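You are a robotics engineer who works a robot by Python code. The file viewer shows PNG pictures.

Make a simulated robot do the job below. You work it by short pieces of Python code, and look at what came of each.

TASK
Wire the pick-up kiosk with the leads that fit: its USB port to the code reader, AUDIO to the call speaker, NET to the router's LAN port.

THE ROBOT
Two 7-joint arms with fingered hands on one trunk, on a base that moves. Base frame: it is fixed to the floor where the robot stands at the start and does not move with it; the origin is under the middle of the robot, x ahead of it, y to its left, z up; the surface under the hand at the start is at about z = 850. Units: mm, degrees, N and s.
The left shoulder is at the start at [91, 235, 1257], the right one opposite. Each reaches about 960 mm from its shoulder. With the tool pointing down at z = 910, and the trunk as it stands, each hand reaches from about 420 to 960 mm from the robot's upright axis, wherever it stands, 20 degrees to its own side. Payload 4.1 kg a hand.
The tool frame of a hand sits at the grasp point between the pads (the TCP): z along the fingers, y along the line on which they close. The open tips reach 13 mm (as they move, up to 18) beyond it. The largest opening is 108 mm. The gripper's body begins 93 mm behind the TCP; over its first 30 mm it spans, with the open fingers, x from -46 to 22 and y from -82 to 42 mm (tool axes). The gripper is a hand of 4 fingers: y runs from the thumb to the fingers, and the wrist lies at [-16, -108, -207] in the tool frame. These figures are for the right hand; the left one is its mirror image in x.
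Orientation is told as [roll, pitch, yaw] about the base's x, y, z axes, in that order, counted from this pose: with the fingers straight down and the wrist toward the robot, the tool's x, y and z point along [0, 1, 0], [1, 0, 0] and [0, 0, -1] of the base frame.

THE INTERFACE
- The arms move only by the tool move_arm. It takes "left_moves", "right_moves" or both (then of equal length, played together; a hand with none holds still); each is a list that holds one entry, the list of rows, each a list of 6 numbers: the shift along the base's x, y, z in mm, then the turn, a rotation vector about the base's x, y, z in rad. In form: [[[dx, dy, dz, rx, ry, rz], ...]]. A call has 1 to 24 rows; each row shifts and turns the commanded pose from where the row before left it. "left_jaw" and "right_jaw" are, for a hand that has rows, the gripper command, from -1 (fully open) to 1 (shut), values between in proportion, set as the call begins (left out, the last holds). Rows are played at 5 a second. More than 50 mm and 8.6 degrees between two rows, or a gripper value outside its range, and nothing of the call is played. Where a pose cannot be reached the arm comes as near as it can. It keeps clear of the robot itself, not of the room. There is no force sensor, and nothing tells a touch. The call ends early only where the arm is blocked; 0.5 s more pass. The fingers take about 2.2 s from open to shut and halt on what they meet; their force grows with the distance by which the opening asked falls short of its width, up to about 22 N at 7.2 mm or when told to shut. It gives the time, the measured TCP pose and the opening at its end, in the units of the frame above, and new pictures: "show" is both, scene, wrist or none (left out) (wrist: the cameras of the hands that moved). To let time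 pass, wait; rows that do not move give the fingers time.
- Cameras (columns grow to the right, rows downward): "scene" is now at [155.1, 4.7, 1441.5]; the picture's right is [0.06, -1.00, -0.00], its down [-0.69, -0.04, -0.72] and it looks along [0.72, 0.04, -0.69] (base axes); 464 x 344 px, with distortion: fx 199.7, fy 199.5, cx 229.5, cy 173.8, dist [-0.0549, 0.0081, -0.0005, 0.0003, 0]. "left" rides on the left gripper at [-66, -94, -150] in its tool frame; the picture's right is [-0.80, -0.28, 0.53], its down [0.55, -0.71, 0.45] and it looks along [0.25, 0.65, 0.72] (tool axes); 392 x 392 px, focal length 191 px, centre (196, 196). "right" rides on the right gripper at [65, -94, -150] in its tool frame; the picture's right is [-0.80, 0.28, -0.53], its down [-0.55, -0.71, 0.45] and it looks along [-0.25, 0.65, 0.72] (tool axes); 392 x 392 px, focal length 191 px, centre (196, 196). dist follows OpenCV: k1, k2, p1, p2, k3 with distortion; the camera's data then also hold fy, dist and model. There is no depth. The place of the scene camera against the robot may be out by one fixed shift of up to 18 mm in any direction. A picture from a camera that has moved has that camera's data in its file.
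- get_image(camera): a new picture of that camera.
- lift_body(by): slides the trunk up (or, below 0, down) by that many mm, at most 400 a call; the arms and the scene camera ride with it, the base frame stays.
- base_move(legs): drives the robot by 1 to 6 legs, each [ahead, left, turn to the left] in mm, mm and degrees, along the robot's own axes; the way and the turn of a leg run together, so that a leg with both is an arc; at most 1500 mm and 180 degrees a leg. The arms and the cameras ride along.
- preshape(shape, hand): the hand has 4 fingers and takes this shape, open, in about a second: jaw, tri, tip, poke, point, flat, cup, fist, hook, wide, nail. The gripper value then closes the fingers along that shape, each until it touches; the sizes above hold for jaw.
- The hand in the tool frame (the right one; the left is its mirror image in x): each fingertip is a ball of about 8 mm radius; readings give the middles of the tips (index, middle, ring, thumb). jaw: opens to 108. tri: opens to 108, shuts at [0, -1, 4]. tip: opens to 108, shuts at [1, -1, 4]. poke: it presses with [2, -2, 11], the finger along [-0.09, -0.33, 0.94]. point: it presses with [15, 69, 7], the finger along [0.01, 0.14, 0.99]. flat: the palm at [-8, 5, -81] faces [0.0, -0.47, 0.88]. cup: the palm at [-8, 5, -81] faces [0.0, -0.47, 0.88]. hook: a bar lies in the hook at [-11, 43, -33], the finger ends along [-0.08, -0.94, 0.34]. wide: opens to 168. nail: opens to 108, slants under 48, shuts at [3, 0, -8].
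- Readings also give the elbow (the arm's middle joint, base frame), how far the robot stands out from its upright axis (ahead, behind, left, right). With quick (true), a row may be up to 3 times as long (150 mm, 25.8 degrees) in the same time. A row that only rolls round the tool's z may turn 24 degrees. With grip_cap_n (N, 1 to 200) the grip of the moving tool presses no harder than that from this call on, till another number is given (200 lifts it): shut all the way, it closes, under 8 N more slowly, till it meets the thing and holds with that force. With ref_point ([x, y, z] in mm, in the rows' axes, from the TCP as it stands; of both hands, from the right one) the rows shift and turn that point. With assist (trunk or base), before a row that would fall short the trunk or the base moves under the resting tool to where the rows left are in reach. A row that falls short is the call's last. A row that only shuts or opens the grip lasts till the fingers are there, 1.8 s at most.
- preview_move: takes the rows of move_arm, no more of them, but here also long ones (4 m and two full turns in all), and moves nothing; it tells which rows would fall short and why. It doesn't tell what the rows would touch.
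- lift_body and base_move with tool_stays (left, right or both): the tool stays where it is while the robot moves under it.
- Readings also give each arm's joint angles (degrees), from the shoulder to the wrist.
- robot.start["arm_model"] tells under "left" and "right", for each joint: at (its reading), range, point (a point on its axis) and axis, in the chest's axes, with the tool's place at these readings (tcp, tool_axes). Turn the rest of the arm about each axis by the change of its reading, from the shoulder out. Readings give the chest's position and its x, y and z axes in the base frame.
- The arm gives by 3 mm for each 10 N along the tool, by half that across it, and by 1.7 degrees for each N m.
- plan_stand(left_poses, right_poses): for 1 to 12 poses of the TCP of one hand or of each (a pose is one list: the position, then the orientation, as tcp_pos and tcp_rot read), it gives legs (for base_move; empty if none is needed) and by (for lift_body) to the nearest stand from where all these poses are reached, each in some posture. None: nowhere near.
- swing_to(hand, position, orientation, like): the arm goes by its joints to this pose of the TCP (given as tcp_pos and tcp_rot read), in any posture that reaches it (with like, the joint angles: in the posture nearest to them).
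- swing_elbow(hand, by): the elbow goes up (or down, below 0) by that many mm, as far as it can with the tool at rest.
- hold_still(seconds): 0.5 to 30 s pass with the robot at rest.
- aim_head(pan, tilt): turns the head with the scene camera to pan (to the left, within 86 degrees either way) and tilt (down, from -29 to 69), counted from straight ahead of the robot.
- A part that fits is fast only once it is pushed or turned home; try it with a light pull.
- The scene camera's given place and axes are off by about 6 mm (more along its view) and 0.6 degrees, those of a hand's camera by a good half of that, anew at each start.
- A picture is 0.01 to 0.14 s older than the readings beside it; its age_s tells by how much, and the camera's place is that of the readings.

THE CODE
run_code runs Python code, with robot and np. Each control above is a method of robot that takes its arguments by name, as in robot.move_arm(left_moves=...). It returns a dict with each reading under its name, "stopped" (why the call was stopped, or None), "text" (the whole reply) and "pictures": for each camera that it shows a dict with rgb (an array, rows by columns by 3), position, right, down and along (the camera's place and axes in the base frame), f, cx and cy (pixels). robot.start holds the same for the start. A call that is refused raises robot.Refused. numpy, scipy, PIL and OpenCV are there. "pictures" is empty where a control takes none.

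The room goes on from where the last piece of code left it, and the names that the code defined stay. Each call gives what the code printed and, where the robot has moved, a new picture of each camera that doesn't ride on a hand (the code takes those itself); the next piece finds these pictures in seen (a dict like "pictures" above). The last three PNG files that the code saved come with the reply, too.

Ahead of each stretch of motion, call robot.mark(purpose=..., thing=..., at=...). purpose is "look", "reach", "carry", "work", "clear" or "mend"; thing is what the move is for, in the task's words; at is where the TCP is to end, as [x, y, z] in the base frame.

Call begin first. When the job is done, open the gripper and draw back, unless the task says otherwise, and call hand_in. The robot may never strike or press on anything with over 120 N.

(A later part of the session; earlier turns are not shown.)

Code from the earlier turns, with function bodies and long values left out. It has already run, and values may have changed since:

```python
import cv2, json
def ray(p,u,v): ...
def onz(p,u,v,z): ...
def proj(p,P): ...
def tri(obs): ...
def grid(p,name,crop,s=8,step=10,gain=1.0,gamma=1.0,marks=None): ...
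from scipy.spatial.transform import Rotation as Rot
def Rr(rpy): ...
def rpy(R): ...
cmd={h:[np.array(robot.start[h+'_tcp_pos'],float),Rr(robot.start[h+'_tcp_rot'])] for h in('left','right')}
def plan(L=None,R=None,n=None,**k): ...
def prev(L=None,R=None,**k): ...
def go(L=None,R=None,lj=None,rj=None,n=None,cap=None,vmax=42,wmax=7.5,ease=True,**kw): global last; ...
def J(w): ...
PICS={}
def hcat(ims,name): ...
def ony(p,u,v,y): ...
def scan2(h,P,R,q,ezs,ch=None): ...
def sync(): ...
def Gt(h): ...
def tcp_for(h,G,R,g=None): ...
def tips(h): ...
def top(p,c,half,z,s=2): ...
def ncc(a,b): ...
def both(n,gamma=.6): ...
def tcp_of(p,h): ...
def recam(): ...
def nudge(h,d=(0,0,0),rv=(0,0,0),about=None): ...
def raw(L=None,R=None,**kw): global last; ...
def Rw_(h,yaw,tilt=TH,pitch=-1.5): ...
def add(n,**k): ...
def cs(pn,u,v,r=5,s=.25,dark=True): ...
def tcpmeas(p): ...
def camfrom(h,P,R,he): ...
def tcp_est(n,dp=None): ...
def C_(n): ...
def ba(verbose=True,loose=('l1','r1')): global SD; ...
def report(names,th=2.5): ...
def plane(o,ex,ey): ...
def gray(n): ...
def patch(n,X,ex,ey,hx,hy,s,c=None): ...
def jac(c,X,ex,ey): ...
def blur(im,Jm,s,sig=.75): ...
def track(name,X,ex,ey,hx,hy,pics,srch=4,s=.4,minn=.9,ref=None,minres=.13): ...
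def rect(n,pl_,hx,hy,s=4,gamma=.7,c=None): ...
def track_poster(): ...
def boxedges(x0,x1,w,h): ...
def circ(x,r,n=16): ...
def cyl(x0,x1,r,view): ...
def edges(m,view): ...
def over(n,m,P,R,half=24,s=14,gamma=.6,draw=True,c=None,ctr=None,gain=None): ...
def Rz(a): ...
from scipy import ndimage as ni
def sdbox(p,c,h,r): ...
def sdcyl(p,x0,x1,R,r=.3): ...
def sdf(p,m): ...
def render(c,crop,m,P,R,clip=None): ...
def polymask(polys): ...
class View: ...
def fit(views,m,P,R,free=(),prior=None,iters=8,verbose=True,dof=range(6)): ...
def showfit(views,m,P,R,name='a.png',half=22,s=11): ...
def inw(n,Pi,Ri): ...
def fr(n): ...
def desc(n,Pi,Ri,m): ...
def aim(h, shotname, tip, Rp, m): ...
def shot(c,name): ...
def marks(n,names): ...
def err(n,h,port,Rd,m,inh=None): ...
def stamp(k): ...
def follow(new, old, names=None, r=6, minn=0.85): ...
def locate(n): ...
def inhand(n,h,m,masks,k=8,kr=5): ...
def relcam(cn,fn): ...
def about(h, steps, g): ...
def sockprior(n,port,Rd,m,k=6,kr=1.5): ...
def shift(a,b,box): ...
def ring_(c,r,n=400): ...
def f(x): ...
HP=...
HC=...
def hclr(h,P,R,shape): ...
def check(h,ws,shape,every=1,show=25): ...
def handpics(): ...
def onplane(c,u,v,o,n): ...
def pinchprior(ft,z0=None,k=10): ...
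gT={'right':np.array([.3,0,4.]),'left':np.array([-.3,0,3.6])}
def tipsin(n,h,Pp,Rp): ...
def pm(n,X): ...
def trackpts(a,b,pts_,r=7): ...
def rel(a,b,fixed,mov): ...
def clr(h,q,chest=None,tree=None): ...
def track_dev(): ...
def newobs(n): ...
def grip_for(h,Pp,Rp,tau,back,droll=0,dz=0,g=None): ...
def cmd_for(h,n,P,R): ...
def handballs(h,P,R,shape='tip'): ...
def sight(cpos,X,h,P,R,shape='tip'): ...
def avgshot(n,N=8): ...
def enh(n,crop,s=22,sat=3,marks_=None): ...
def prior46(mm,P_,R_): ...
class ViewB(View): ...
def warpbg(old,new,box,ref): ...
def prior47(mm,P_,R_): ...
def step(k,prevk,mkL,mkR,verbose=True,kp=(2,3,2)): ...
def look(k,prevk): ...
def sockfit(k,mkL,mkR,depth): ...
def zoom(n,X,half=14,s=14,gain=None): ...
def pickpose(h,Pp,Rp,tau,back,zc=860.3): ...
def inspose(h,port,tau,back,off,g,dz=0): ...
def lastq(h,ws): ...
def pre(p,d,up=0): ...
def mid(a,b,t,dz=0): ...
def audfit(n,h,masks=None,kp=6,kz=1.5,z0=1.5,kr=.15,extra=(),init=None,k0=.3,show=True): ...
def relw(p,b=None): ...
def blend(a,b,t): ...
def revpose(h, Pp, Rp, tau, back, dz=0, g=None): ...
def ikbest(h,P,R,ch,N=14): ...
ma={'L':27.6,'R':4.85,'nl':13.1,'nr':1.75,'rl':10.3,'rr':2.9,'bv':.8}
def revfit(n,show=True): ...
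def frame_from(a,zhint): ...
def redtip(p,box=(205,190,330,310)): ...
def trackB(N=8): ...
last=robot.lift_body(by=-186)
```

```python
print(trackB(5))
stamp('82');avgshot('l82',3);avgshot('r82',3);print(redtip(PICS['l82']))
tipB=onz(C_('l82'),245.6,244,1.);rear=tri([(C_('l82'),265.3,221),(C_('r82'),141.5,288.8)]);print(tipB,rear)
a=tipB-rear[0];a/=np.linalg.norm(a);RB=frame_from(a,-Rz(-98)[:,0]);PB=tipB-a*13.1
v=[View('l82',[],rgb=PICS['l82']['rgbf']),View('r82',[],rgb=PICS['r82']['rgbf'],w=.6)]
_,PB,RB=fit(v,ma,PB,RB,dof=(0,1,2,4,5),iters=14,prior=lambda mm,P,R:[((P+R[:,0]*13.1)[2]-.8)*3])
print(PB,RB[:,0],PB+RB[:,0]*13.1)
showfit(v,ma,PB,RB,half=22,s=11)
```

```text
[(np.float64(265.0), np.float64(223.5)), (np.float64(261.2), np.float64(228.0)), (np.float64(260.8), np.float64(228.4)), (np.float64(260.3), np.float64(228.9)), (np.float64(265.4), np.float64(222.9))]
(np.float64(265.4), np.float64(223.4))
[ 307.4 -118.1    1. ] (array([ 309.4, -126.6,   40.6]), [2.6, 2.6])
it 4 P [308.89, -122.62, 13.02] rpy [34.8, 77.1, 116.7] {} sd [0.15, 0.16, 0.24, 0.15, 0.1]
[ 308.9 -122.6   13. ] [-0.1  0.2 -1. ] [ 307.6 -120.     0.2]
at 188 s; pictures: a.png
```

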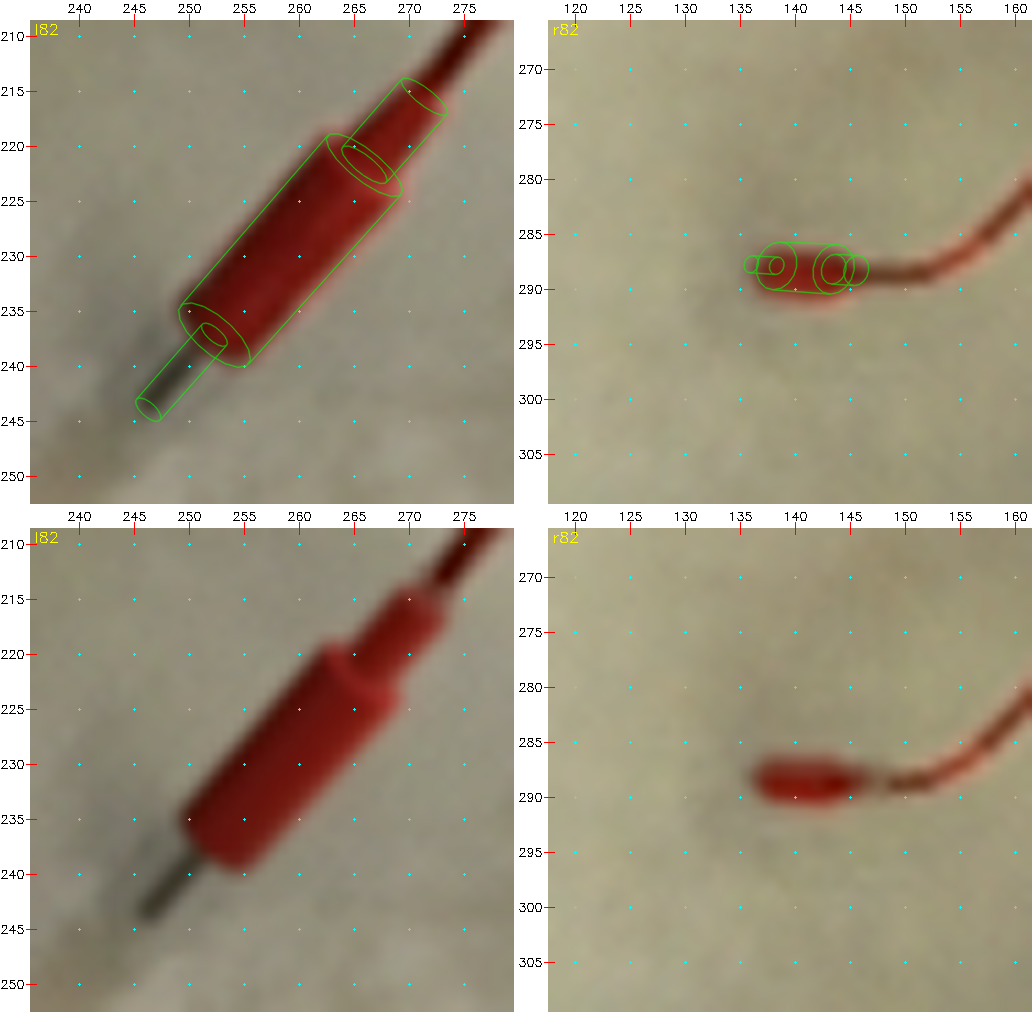

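```python
gT['left']=np.array([-1.,0,4.]);gT['right']=np.array([1.,0,4.])
RB=frame_from(RB[:,0],-Rz(-98)[:,0])
p=grip_for('left',PB,RB,30,19,0,-.4);pp=pre(p,22);print(p[0],rpy(p[1]))
cp=cmd_for('left','l82',*pp)
r=prev(L=[cp,cmd_for('left','l82',*p)]);assert 'every row is in reach' in r['text']
robot.mark(purpose='mend',thing='audio lead, free plug',at=p[0].round().tolist())
go(L=[((cmd['left'][0]+cp[0])/2+[0,0,6],blend(cmd['left'][1],cp[1],.7)),cp],vmax=22,lj=J(26))
stamp('83');avgshot('l83',3);avgshot('r83',3)
hcat([over('l83',ma,PB,RB,28,13),over('r83',ma,PB,RB,28,13)],'a.png')
tipsin('l83','left',PB,RB)
```

```text
[ 311.5 -123.2   33.3] [-49.4   7.4  -8. ]
4 every row is in reach
left fingertips at the last pose, as now bent (base frame): [[332.0, -129.0, 28.0], [317.0, -79.0, 60.0], [316.0, -60.0, 53.0], [288.0, -122.0, 34.0]]
left n 5 pos [ 315.3 -107.6   49.7] rot [-49.5, 7.2, -8.1] err [ 0.1 -1.   1.2] [-0.2 -0.3 -0.1] w 24.1
ft [[0.2, 19.6, 5.6], [1.2, -22.0, 3.0]] in plug frame [[-29.9, -19.2, 16.3], [-30.2, 22.4, 19.1]]
at 190 s; pictures: scene, a.png
```

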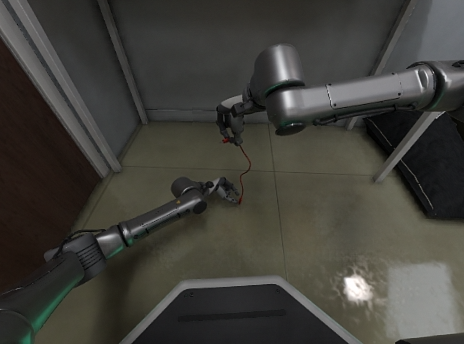

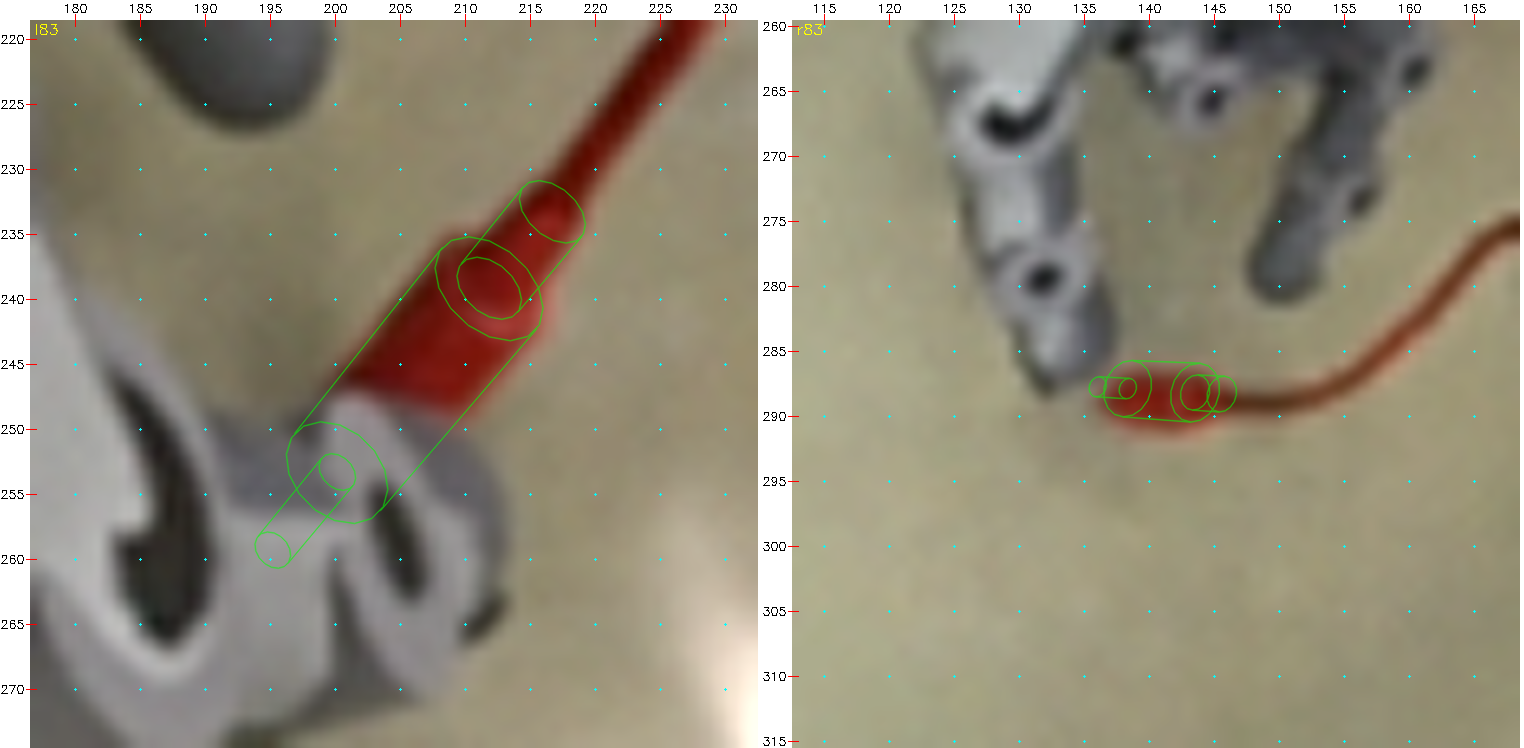

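```python
tl83=[[(190,248.5),(198,248),(200,246.5),(204,247.5),(210,249.5),(214,256),(214,275),(180,275),(180,240)]]
v=[View('l83',tl83,rgb=PICS['l83']['rgbf']),View('l82',[],rgb=PICS['l82']['rgbf'],w=.7),View('r83',[[(125,275),(138,275),(137.5,285.5),(134.5,288.5),(125,290)]],rgb=PICS['r83']['rgbf'],w=.4)]
_,PB,RB=fit(v,ma,PB,RB,dof=(0,1,2,4,5),iters=10,prior=lambda mm,P,R:[((P+R[:,0]*13.1)[2]-.8)*2])
RB=frame_from(RB[:,0],-Rz(-98)[:,0])
p=grip_for('left',PB,RB,30,19,-2,-.6);go(L=[cmd_for('left','l83',*p)],n=3)
stamp('84');avgshot('l84',3);avgshot('r84',3)
hcat([over('l84',ma,PB,RB,24,15),grid(PICS['r84'],None,(118,262,166,310),15,5,gain=2.2,marks=proj(C_('r84'),np.vstack([tips('left'),PB-19*RB[:,0]])))],'a.png')
tipsin('l84','left',PB,RB)
```

```text
it 9 P [309.09, -123.41, 12.55] rpy [36.6, 77.4, 117.9] {} sd [0.19, 0.18, 0.24, 0.13, 0.1]
left n 3 pos [ 312.6 -122.7   32. ] rot [-49.1, 7.2, -5.9] err [ 1.  -0.8 -0.4] [ 0.1 -0.2  0. ] w 24.1
ft [[0.2, 19.6, 5.6], [1.2, -22.0, 3.0]] in plug frame [[-15.3, -20.6, -0.4], [-15.8, 21.1, 0.8]]
at 191 s; pictures: scene, a.png
```

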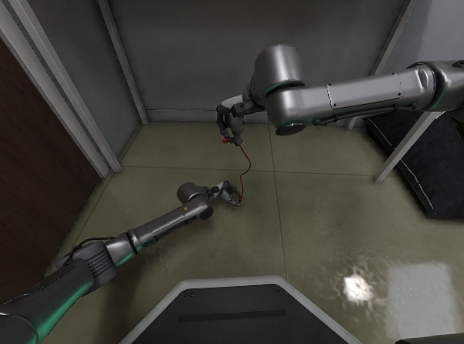

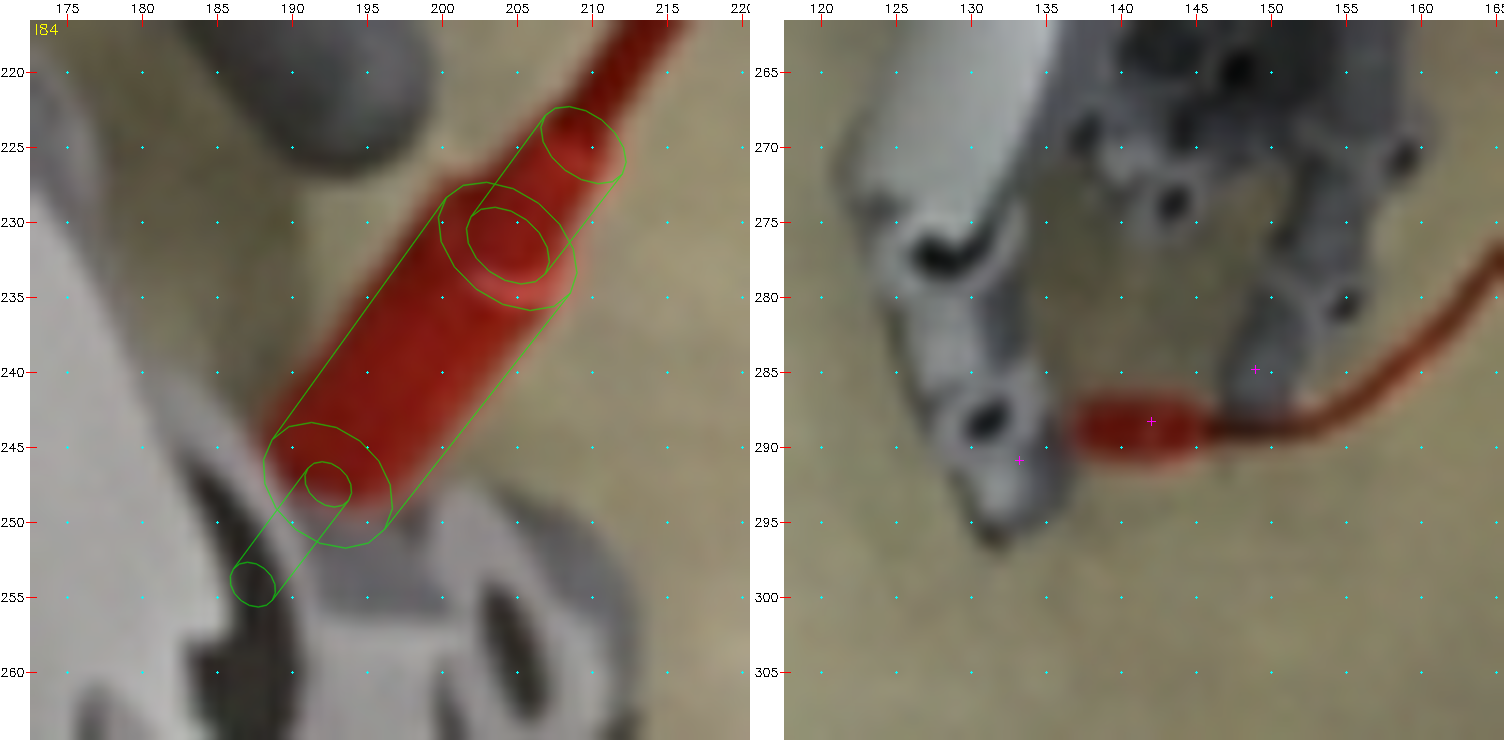

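```python
raw(L=[list(RB@np.array([-2.2,0,.5]))])
raw(L=[[0,0,0]],left_jaw=1,grip_cap_n=14)
stamp('85');avgshot('l85',3);avgshot('r85',3)
hcat([over('l85',ma,PB,RB,24,15),grid(PICS['r85'],None,(118,262,166,310),15,5,gain=2.2,marks=proj(C_('r85'),np.vstack([tips('left'),PB-19*RB[:,0]])))],'a.png')
tipsin('l85','left',PB,RB);print(last['right_width'])
```

```text
left pos [ 313.1 -123.9   34.1] rot [-49.1, 7.2, -5.8] err [ 1.2 -2.  -0.6] [ 0.1 -0.2  0.1] w 24.1 [[0.2, 19.6, 5.6], [1.2, -22.0, 3.0]]
left pos [ 313.1 -123.7   33.8] rot [-49.1, 7.2, -5.9] err [ 1.2 -1.8 -0.9] [ 0.1 -0.2  0. ] w 4.9 [[-5.7, 9.1, 5.7], [-0.7, -10.0, 3.5]]
ft [[-5.7, 9.1, 5.7], [-0.7, -10.0, 3.5]] in plug frame [[-22.3, -10.2, -3.2], [-19.1, 9.0, 0.5]]
5.2
at 193 s; pictures: scene, a.png
```

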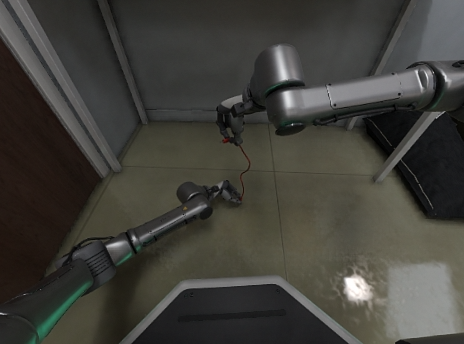

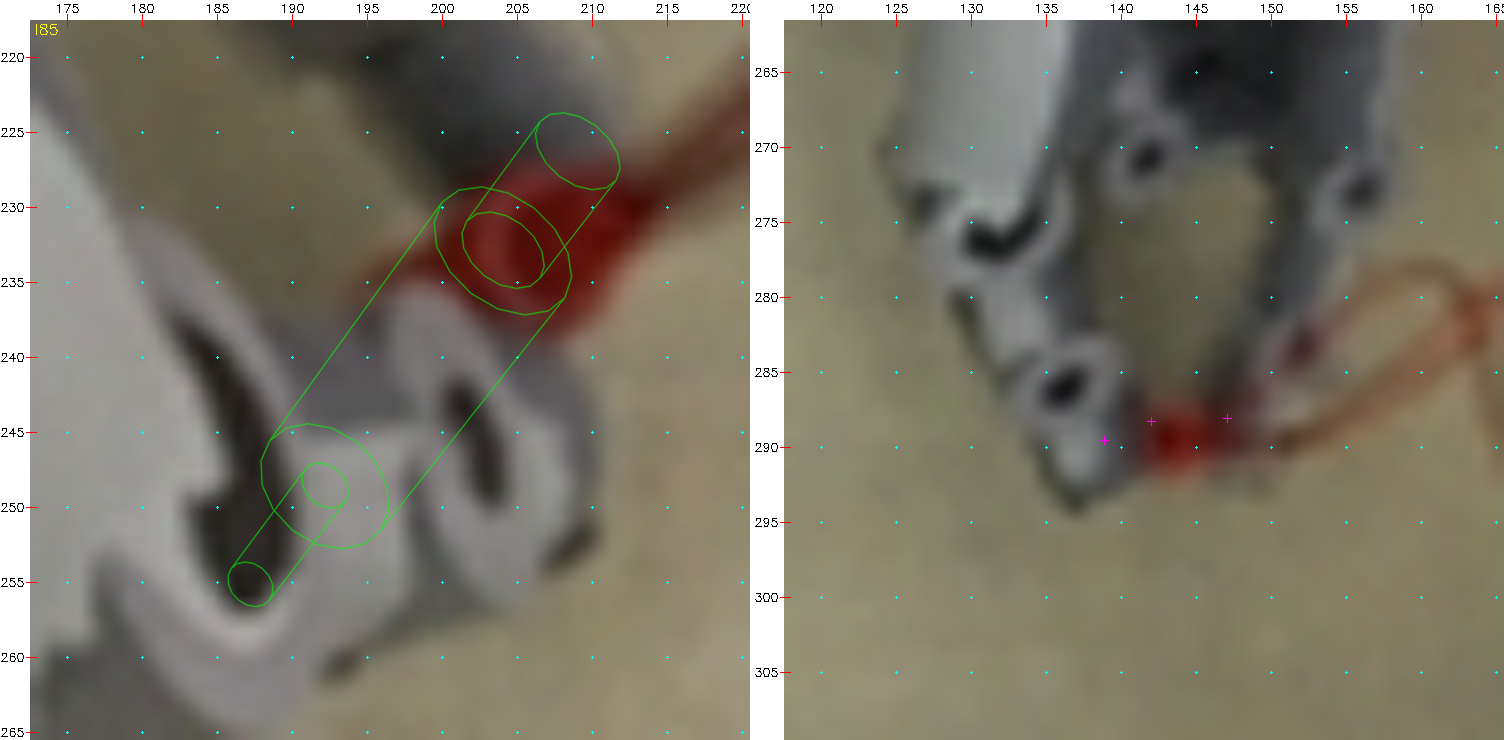

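```python
stamp('86');stamp('87')
hcat([grid(PICS[n],None,(175,205,235,270),9,5,gain=2.4) for n in('l86','l87')]+[grid(PICS['r87'],None,(118,255,178,315),9,5,gain=2.2)],'a.png')
hcat([cv2.resize(PICS['l87']['rgb'],None,fx=2.2,fy=2.2,interpolation=cv2.INTER_CUBIC),cv2.resize(PICS['r87']['rgb'],None,fx=2.2,fy=2.2,interpolation=cv2.INTER_CUBIC)],'b.png')
r=robot.preview_move(left_moves=[[[0,0,0,0,0,0]]]);print(r['text']);print({k:v for k,v in r.items() if 'width' in k or 'finger' in k})
```

```text
every row is in reach
left fingertips at the last pose, as now bent (base frame): [[322.0, -128.0, 30.0], [319.0, -69.0, 68.0], [318.0, -51.0, 60.0], [301.0, -124.0, 34.0]]
{'left fingertips at the last pose, as now bent (base frame)': [[322.0, -128.0, 30.0], [319.0, -69.0, 68.0], [318.0, -51.0, 60.0], [301.0, -124.0, 34.0]]}
at 195 s; pictures: scene, a.png, b.png
```

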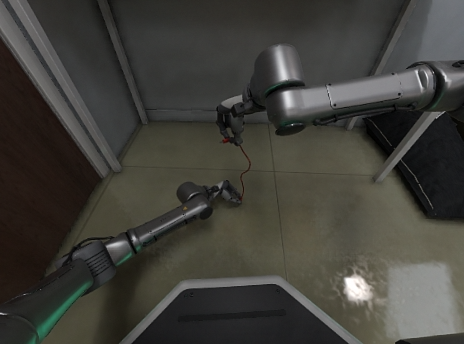

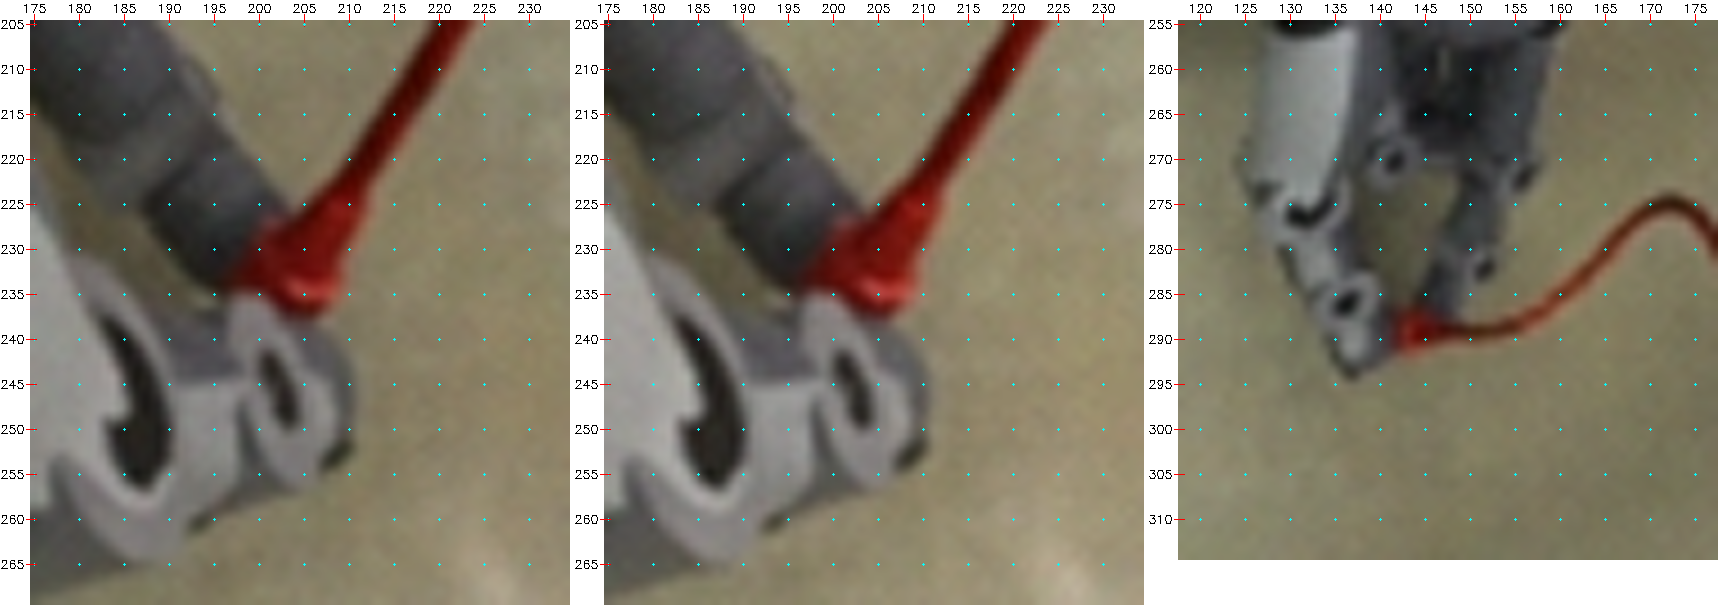

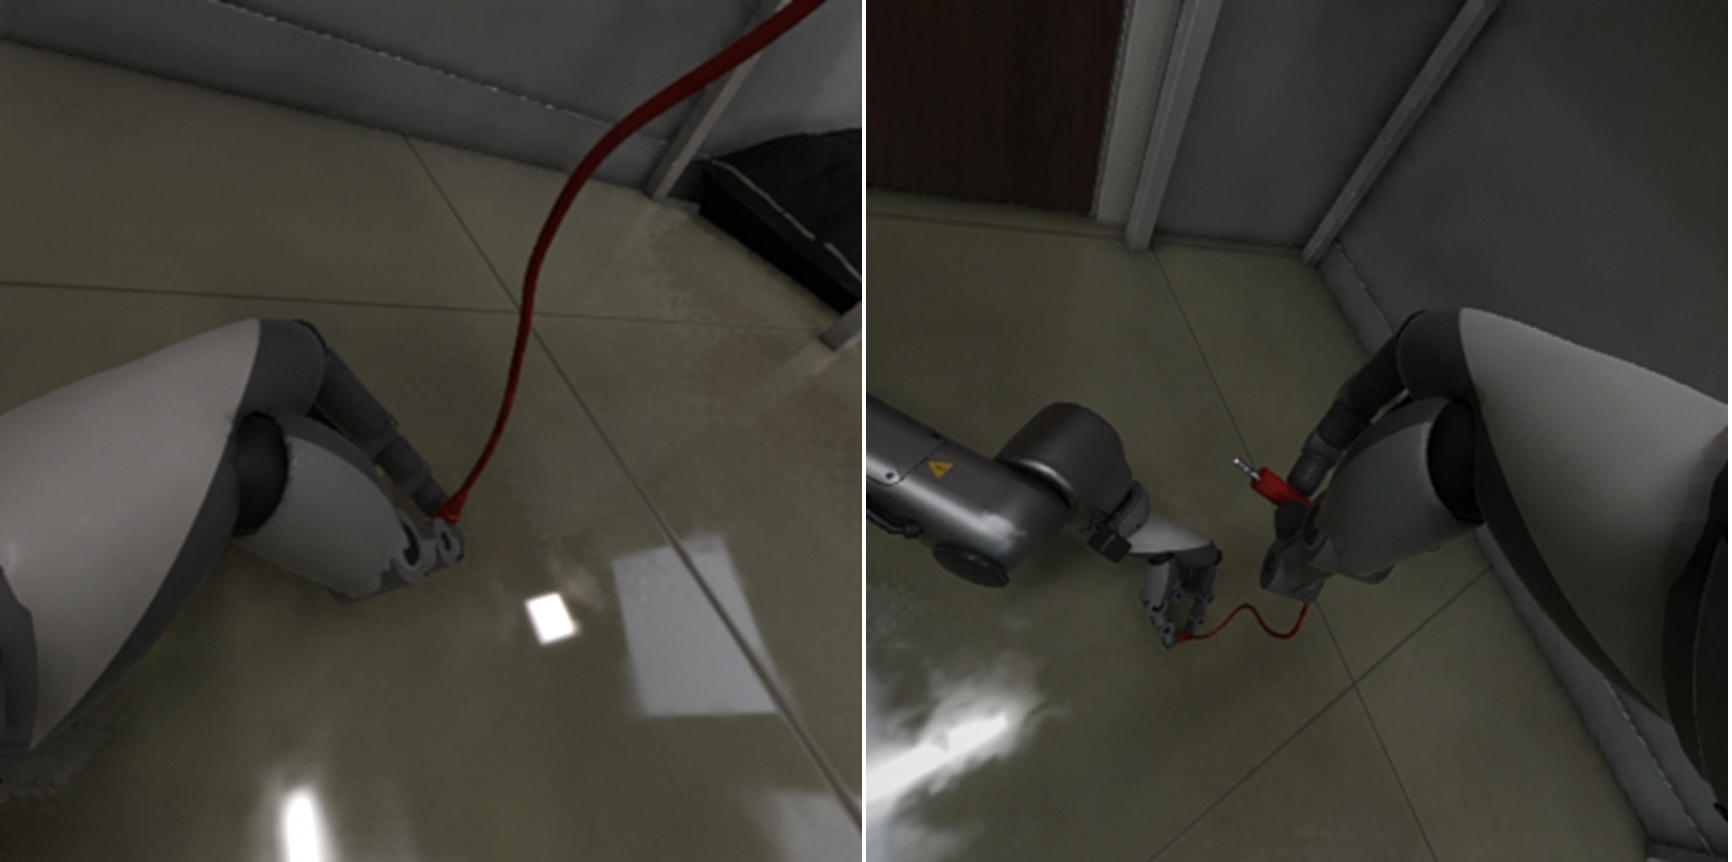

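```python
ims=[]
for i in range(2):
    last=robot.hold_still(seconds=1);print(last['left_width'],last['left_fingertips'][0],last['left_fingertips'][3],last['right_width'])
    k=str(88+i);stamp(k)
hcat([grid(PICS[n],None,(175,205,235,270),8,5,gain=2.4) for n in('l87','l88','l89')],'a.png')
hcat([grid(PICS[n],None,(118,255,178,315),8,5,gain=2.2) for n in('r87','r88','r89')],'b.png')
```

```text
3.4 [-1.0, 9.9, 4.9] [-0.7, -10.0, 3.5] 5.2
3.4 [-1.0, 9.9, 4.9] [-0.7, -10.0, 3.5] 5.2
at 197 s; pictures: scene, a.png, b.png
```

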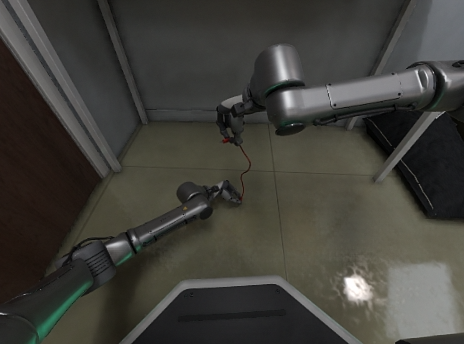

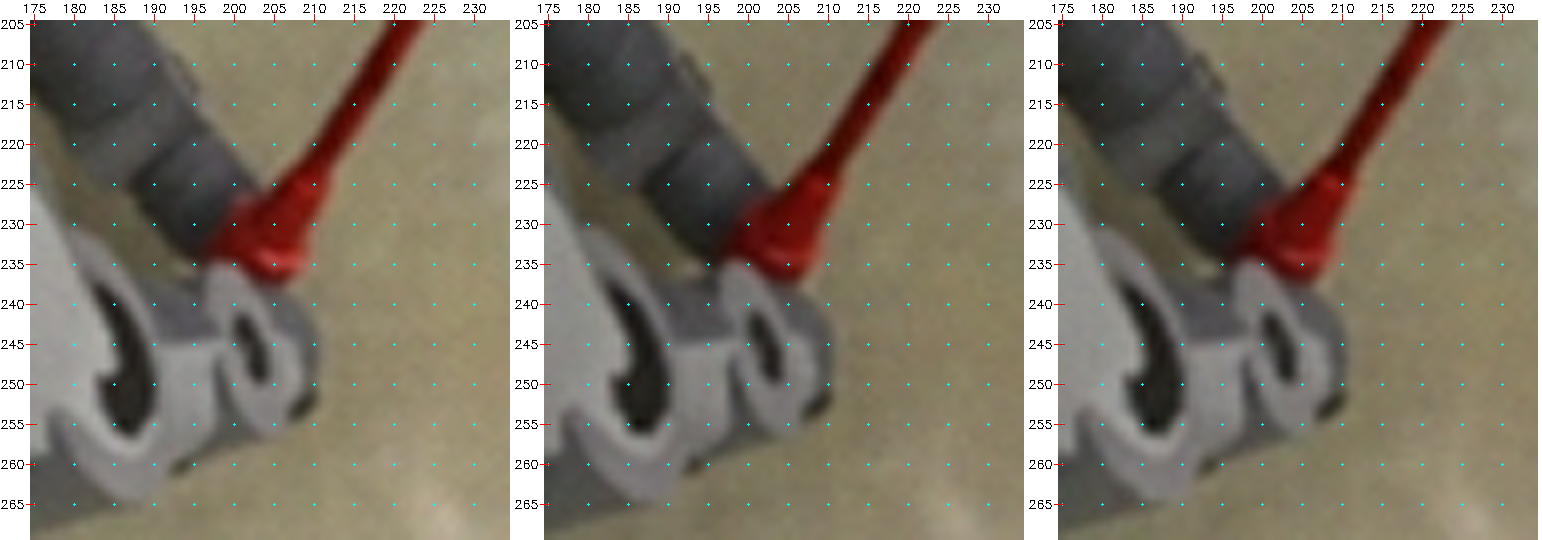

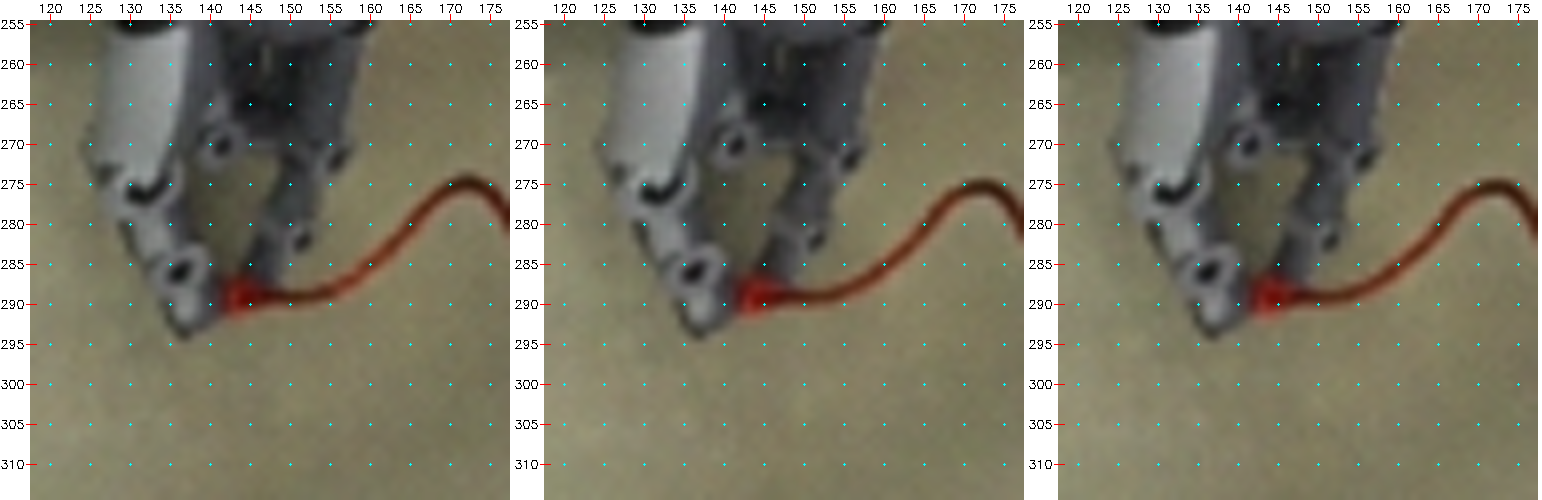

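```python
eL=(np.array([335,-15,285.]),Rw_('left',-70,30,0));eR=(np.array([250,-225,12.]),Rr([0,0,62]))
L0,R0_=cmd['left'][1],cmd['right'][1]
wsL=[(np.array([316,-112,75.]),blend(L0,eL[1],.12)),(np.array([325,-55,190.]),blend(L0,eL[1],.55)),eL]
wsR=[(np.array([255,-190,300.]),blend(R0_,eR[1],.2)),(np.array([250,-225,150.]),blend(R0_,eR[1],.65)),eR]
w_,rows=plan(wsL,wsR,vmax=26,wmax=6)
P={h:cmd[h][0].copy() for h in cmd};R={h:cmd[h][1].copy() for h in cmd};out=[]
for i in range(len(rows['left'])):
    for h in cmd: P[h]=P[h]+rows[h][i,:3];R[h]=Rot.from_rotvec(rows[h][i,3:]).as_matrix()@R[h]
    a,ra=handballs('left',P['left'],R['left']);b,rb=handballs('right',P['right'],R['right'],'nail')
    out.append((round(np.linalg.norm(P['left']-P['right'])),round((np.linalg.norm(a[:,None]-b[None],axis=2)-ra[:,None]-rb[None]).min())))
print(out)
r=prev(L=wsL,R=wsR,vmax=26,wmax=6);assert 'every row is in reach' in r['text'] and min(o[1] for o in out)>35
robot.mark(purpose='mend',thing='audio lead, regrip of the speaker plug',at=eR[0].round().tolist())
go(L=wsL,R=wsR,vmax=26,wmax=6)
print(last['left_fingertips'][0],last['left_fingertips'][3])
stamp('90');PICS['s90']=robot.get_image(camera='scene')['pictures']['scene']
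grid(PICS['s90'],'a.png',(170,120,330,250),7,10,gain=1.5)
hcat([cv2.resize(PICS['l90']['rgb'],None,fx=2.2,fy=2.2,interpolation=cv2.INTER_CUBIC),cv2.resize(PICS['r90']['rgb'],None,fx=2.2,fy=2.2,interpolation=cv2.INTER_CUBIC)],'b.png')
hcat([grid(PICS[n],None,(175,205,235,270),8,5,gain=2.4) for n in('l89','l90')],'c.png')
```

```text
[(335, 157), (303, 136), (273, 124), (248, 120), (225, 121), (205, 127), (189, 122), (180, 113), (177, 111), (183, 116), (195, 124), (211, 128), (232, 139), (256, 155), (283, 175), (311, 199), (341, 226), (355, 238)]
18 every row is in reach
left fingertips at the last pose, as now bent (base frame): [[340.0, -24.0, 280.0], [312.0, -21.0, 343.0], [322.0, -15.0, 359.0], [332.0, -5.0, 281.0]]
right fingertips at the last pose, as now bent (base frame): [[251.0, -214.0, 19.0], [256.0, -233.0, 73.0], [270.0, -243.0, 81.0], [242.0, -233.0, 21.0]]
left n 18 pos [335.8 -15.4 284.8] rot [30.1, -0.1, -70.0] err [ 0.8 -0.4 -0.2] [-0.1 -0.1  0. ] w 3.8
right n 18 pos [ 248.6 -224.8   11.5] rot [0.1, 0.2, 62.0] err [-1.4  0.2 -0.5] [-0.1  0.2 -0. ] w 5.1
[-1.0, 9.9, 4.9] [-0.7, -10.0, 3.5]
at 201 s; pictures: scene, a.png, b.png, c.png
```

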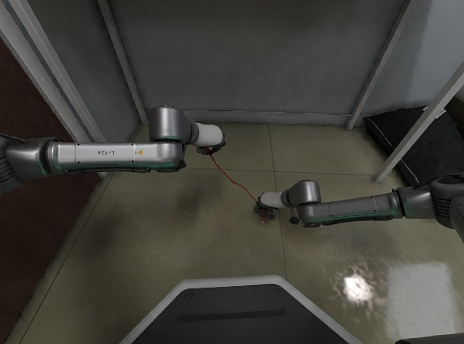

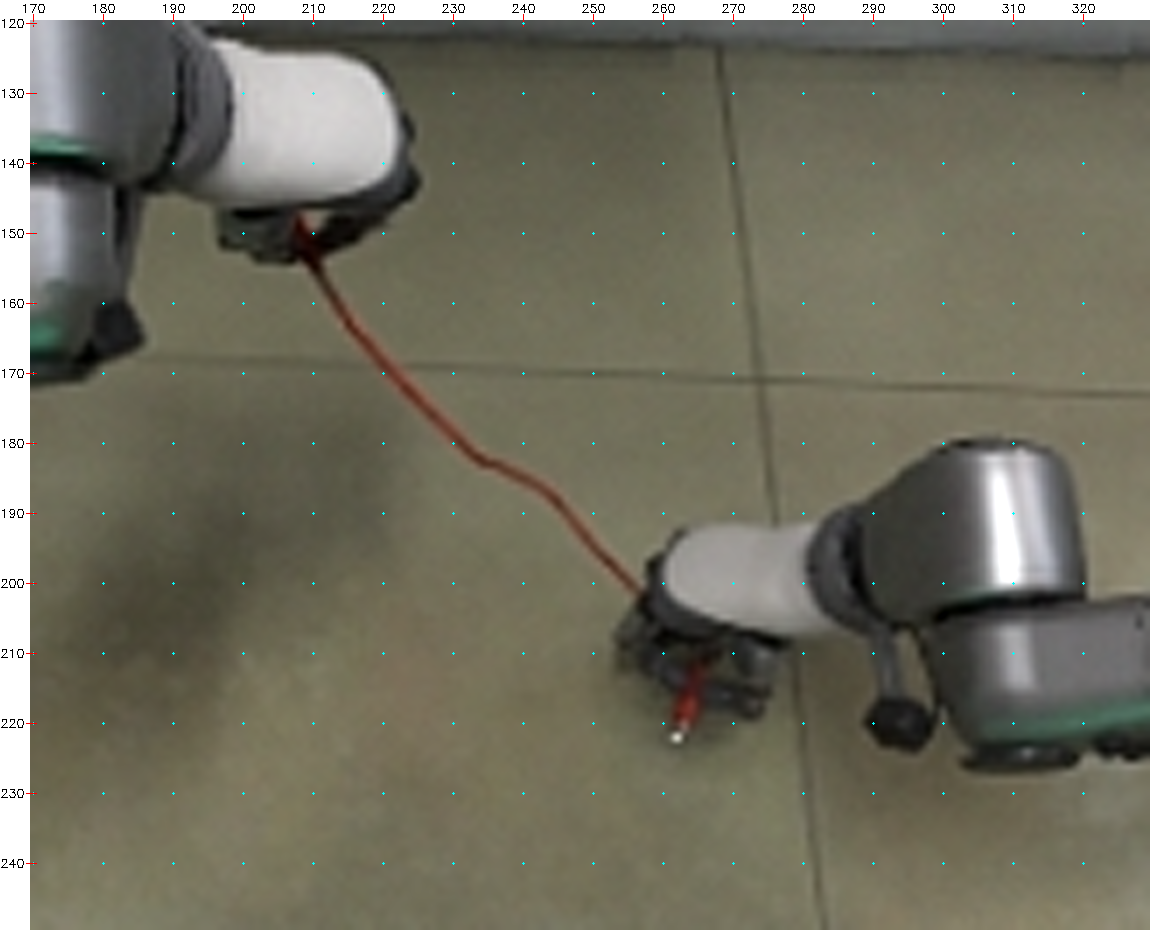

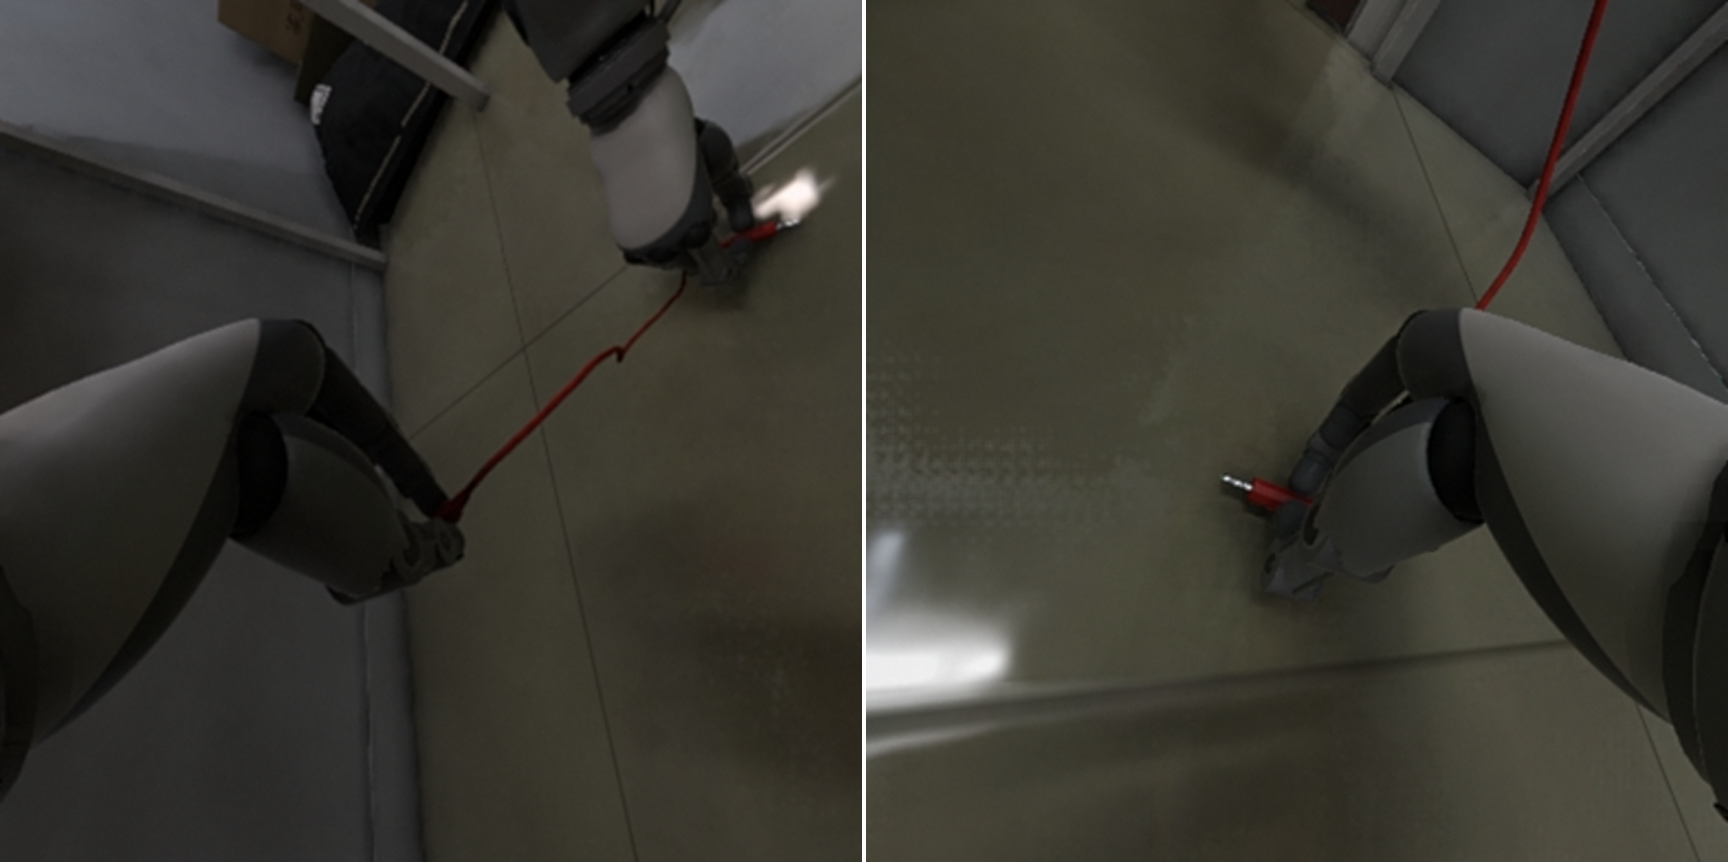

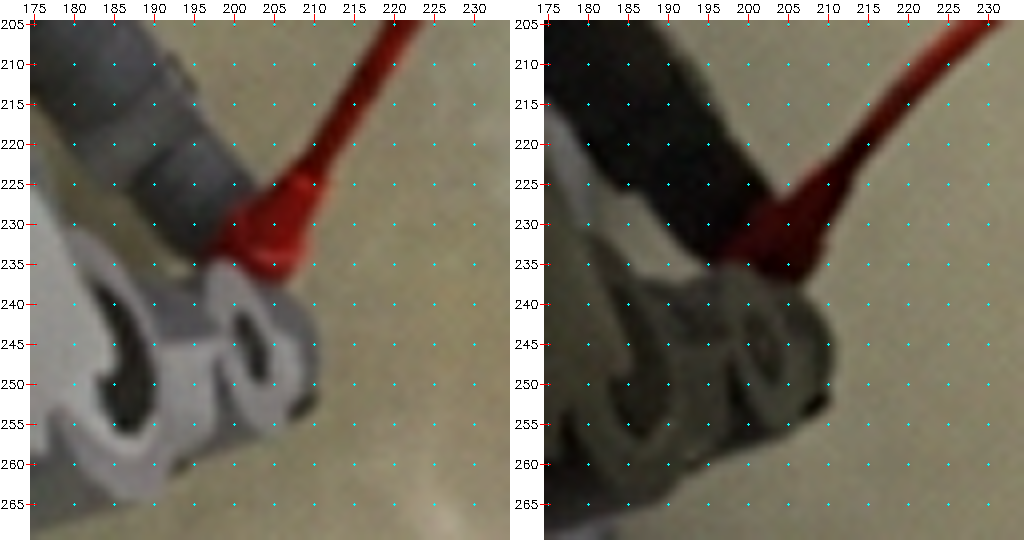

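```python
import inspect, time
stamp('91');shot('scene','s91')
a=hcat([grid(PICS['l91'],None,(0,0,392,392),2,50,gain=1.3,gamma=.8),grid(PICS['r91'],None,(0,0,392,392),2,50,gain=1.3,gamma=.8)],'a.png')
grid(PICS['s91'],'b.png',(0,0,464,344),3,50,gain=1.3,gamma=.8)
print(last['text'])
print(HP, HC)
```

```text
time: 201.1
left_tcp_pos: [335.8, -15.4, 284.8]
left_tcp_rot: [30.1, -0.1, -70.0]
left_width: 3.8
left_shape: tip
left_fingertips: [[-1.0, 9.9, 4.9], [8.4, -2.3, -63.3], [26.8, -5.2, -70.9], [-0.7, -10.0, 3.5]]
left_joint angles: [67.5, 50.1, -78.5, 118.4, 35.7, -50.2, 15.9]
left_elbow: [71.2, 364.4, 496.1]
right_tcp_pos: [248.6, -224.8, 11.5]
right_tcp_rot: [0.1, 0.2, 62.0]
right_width: 5.1
right_shape: nail
right_fingertips: [[2.8, 11.4, -7.1], [-10.2, -3.4, -61.3], [-26.7, -5.6, -69.6], [1.4, -8.7, -9.2]]
right_joint angles: [49.5, 52.9, -94.5, 101.7, 32.0, -20.1, 33.2]
right_elbow: [58.7, -571.1, 404.1]
left joints allow a turn about the tool's z of: [240.0, -130.0]
right joints allow a turn about the tool's z of: [130.0, -300.0]
trunk travel left (down, up): [-52.0, 888.0]
robot x, y, heading: [-311.0, -105.2, 3.5]
stands out: [674.0, 289.0, 516.0, 571.0]
chest position: [-305.5, -106.1, 545.2]
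chest axes: [[0.9979, 0.0639, -0.0042], [-0.0639, 0.998, 0.0004], [0.0042, -0.0001, 1.0]]
head pan, tilt: [-3.0, 48.0]
{'nail': [([2, 14, -8], 8), ([5, 28, -20], 10), ([8, 37.5, -43.5], 10), ([1, -14, -9], 8), ([0, -40, -22], 13), ([0, -42, -53], 17)], 'tip': [([0, 15, 4], 8), ([3, 22, -14], 10), ([7, 30, -40], 10), ([0, -16, 3], 8), ([0, -30, -18], 13), ([0, -38, -48], 17)]} [([-32, 18, -41], 8), ([-13, 18, -36], 8), ([-25, 18, -41], 8), ([-30, 0, -45], 9), ([-33, 32, -87], 12), ([-10, 36, -86], 12), ([13, 30, -87], 12), ([0, -35, -80], 20), ([65, -94, -150], 4), ([70, -105, -165], 14)]
at 201 s; pictures: a.png, b.png
```

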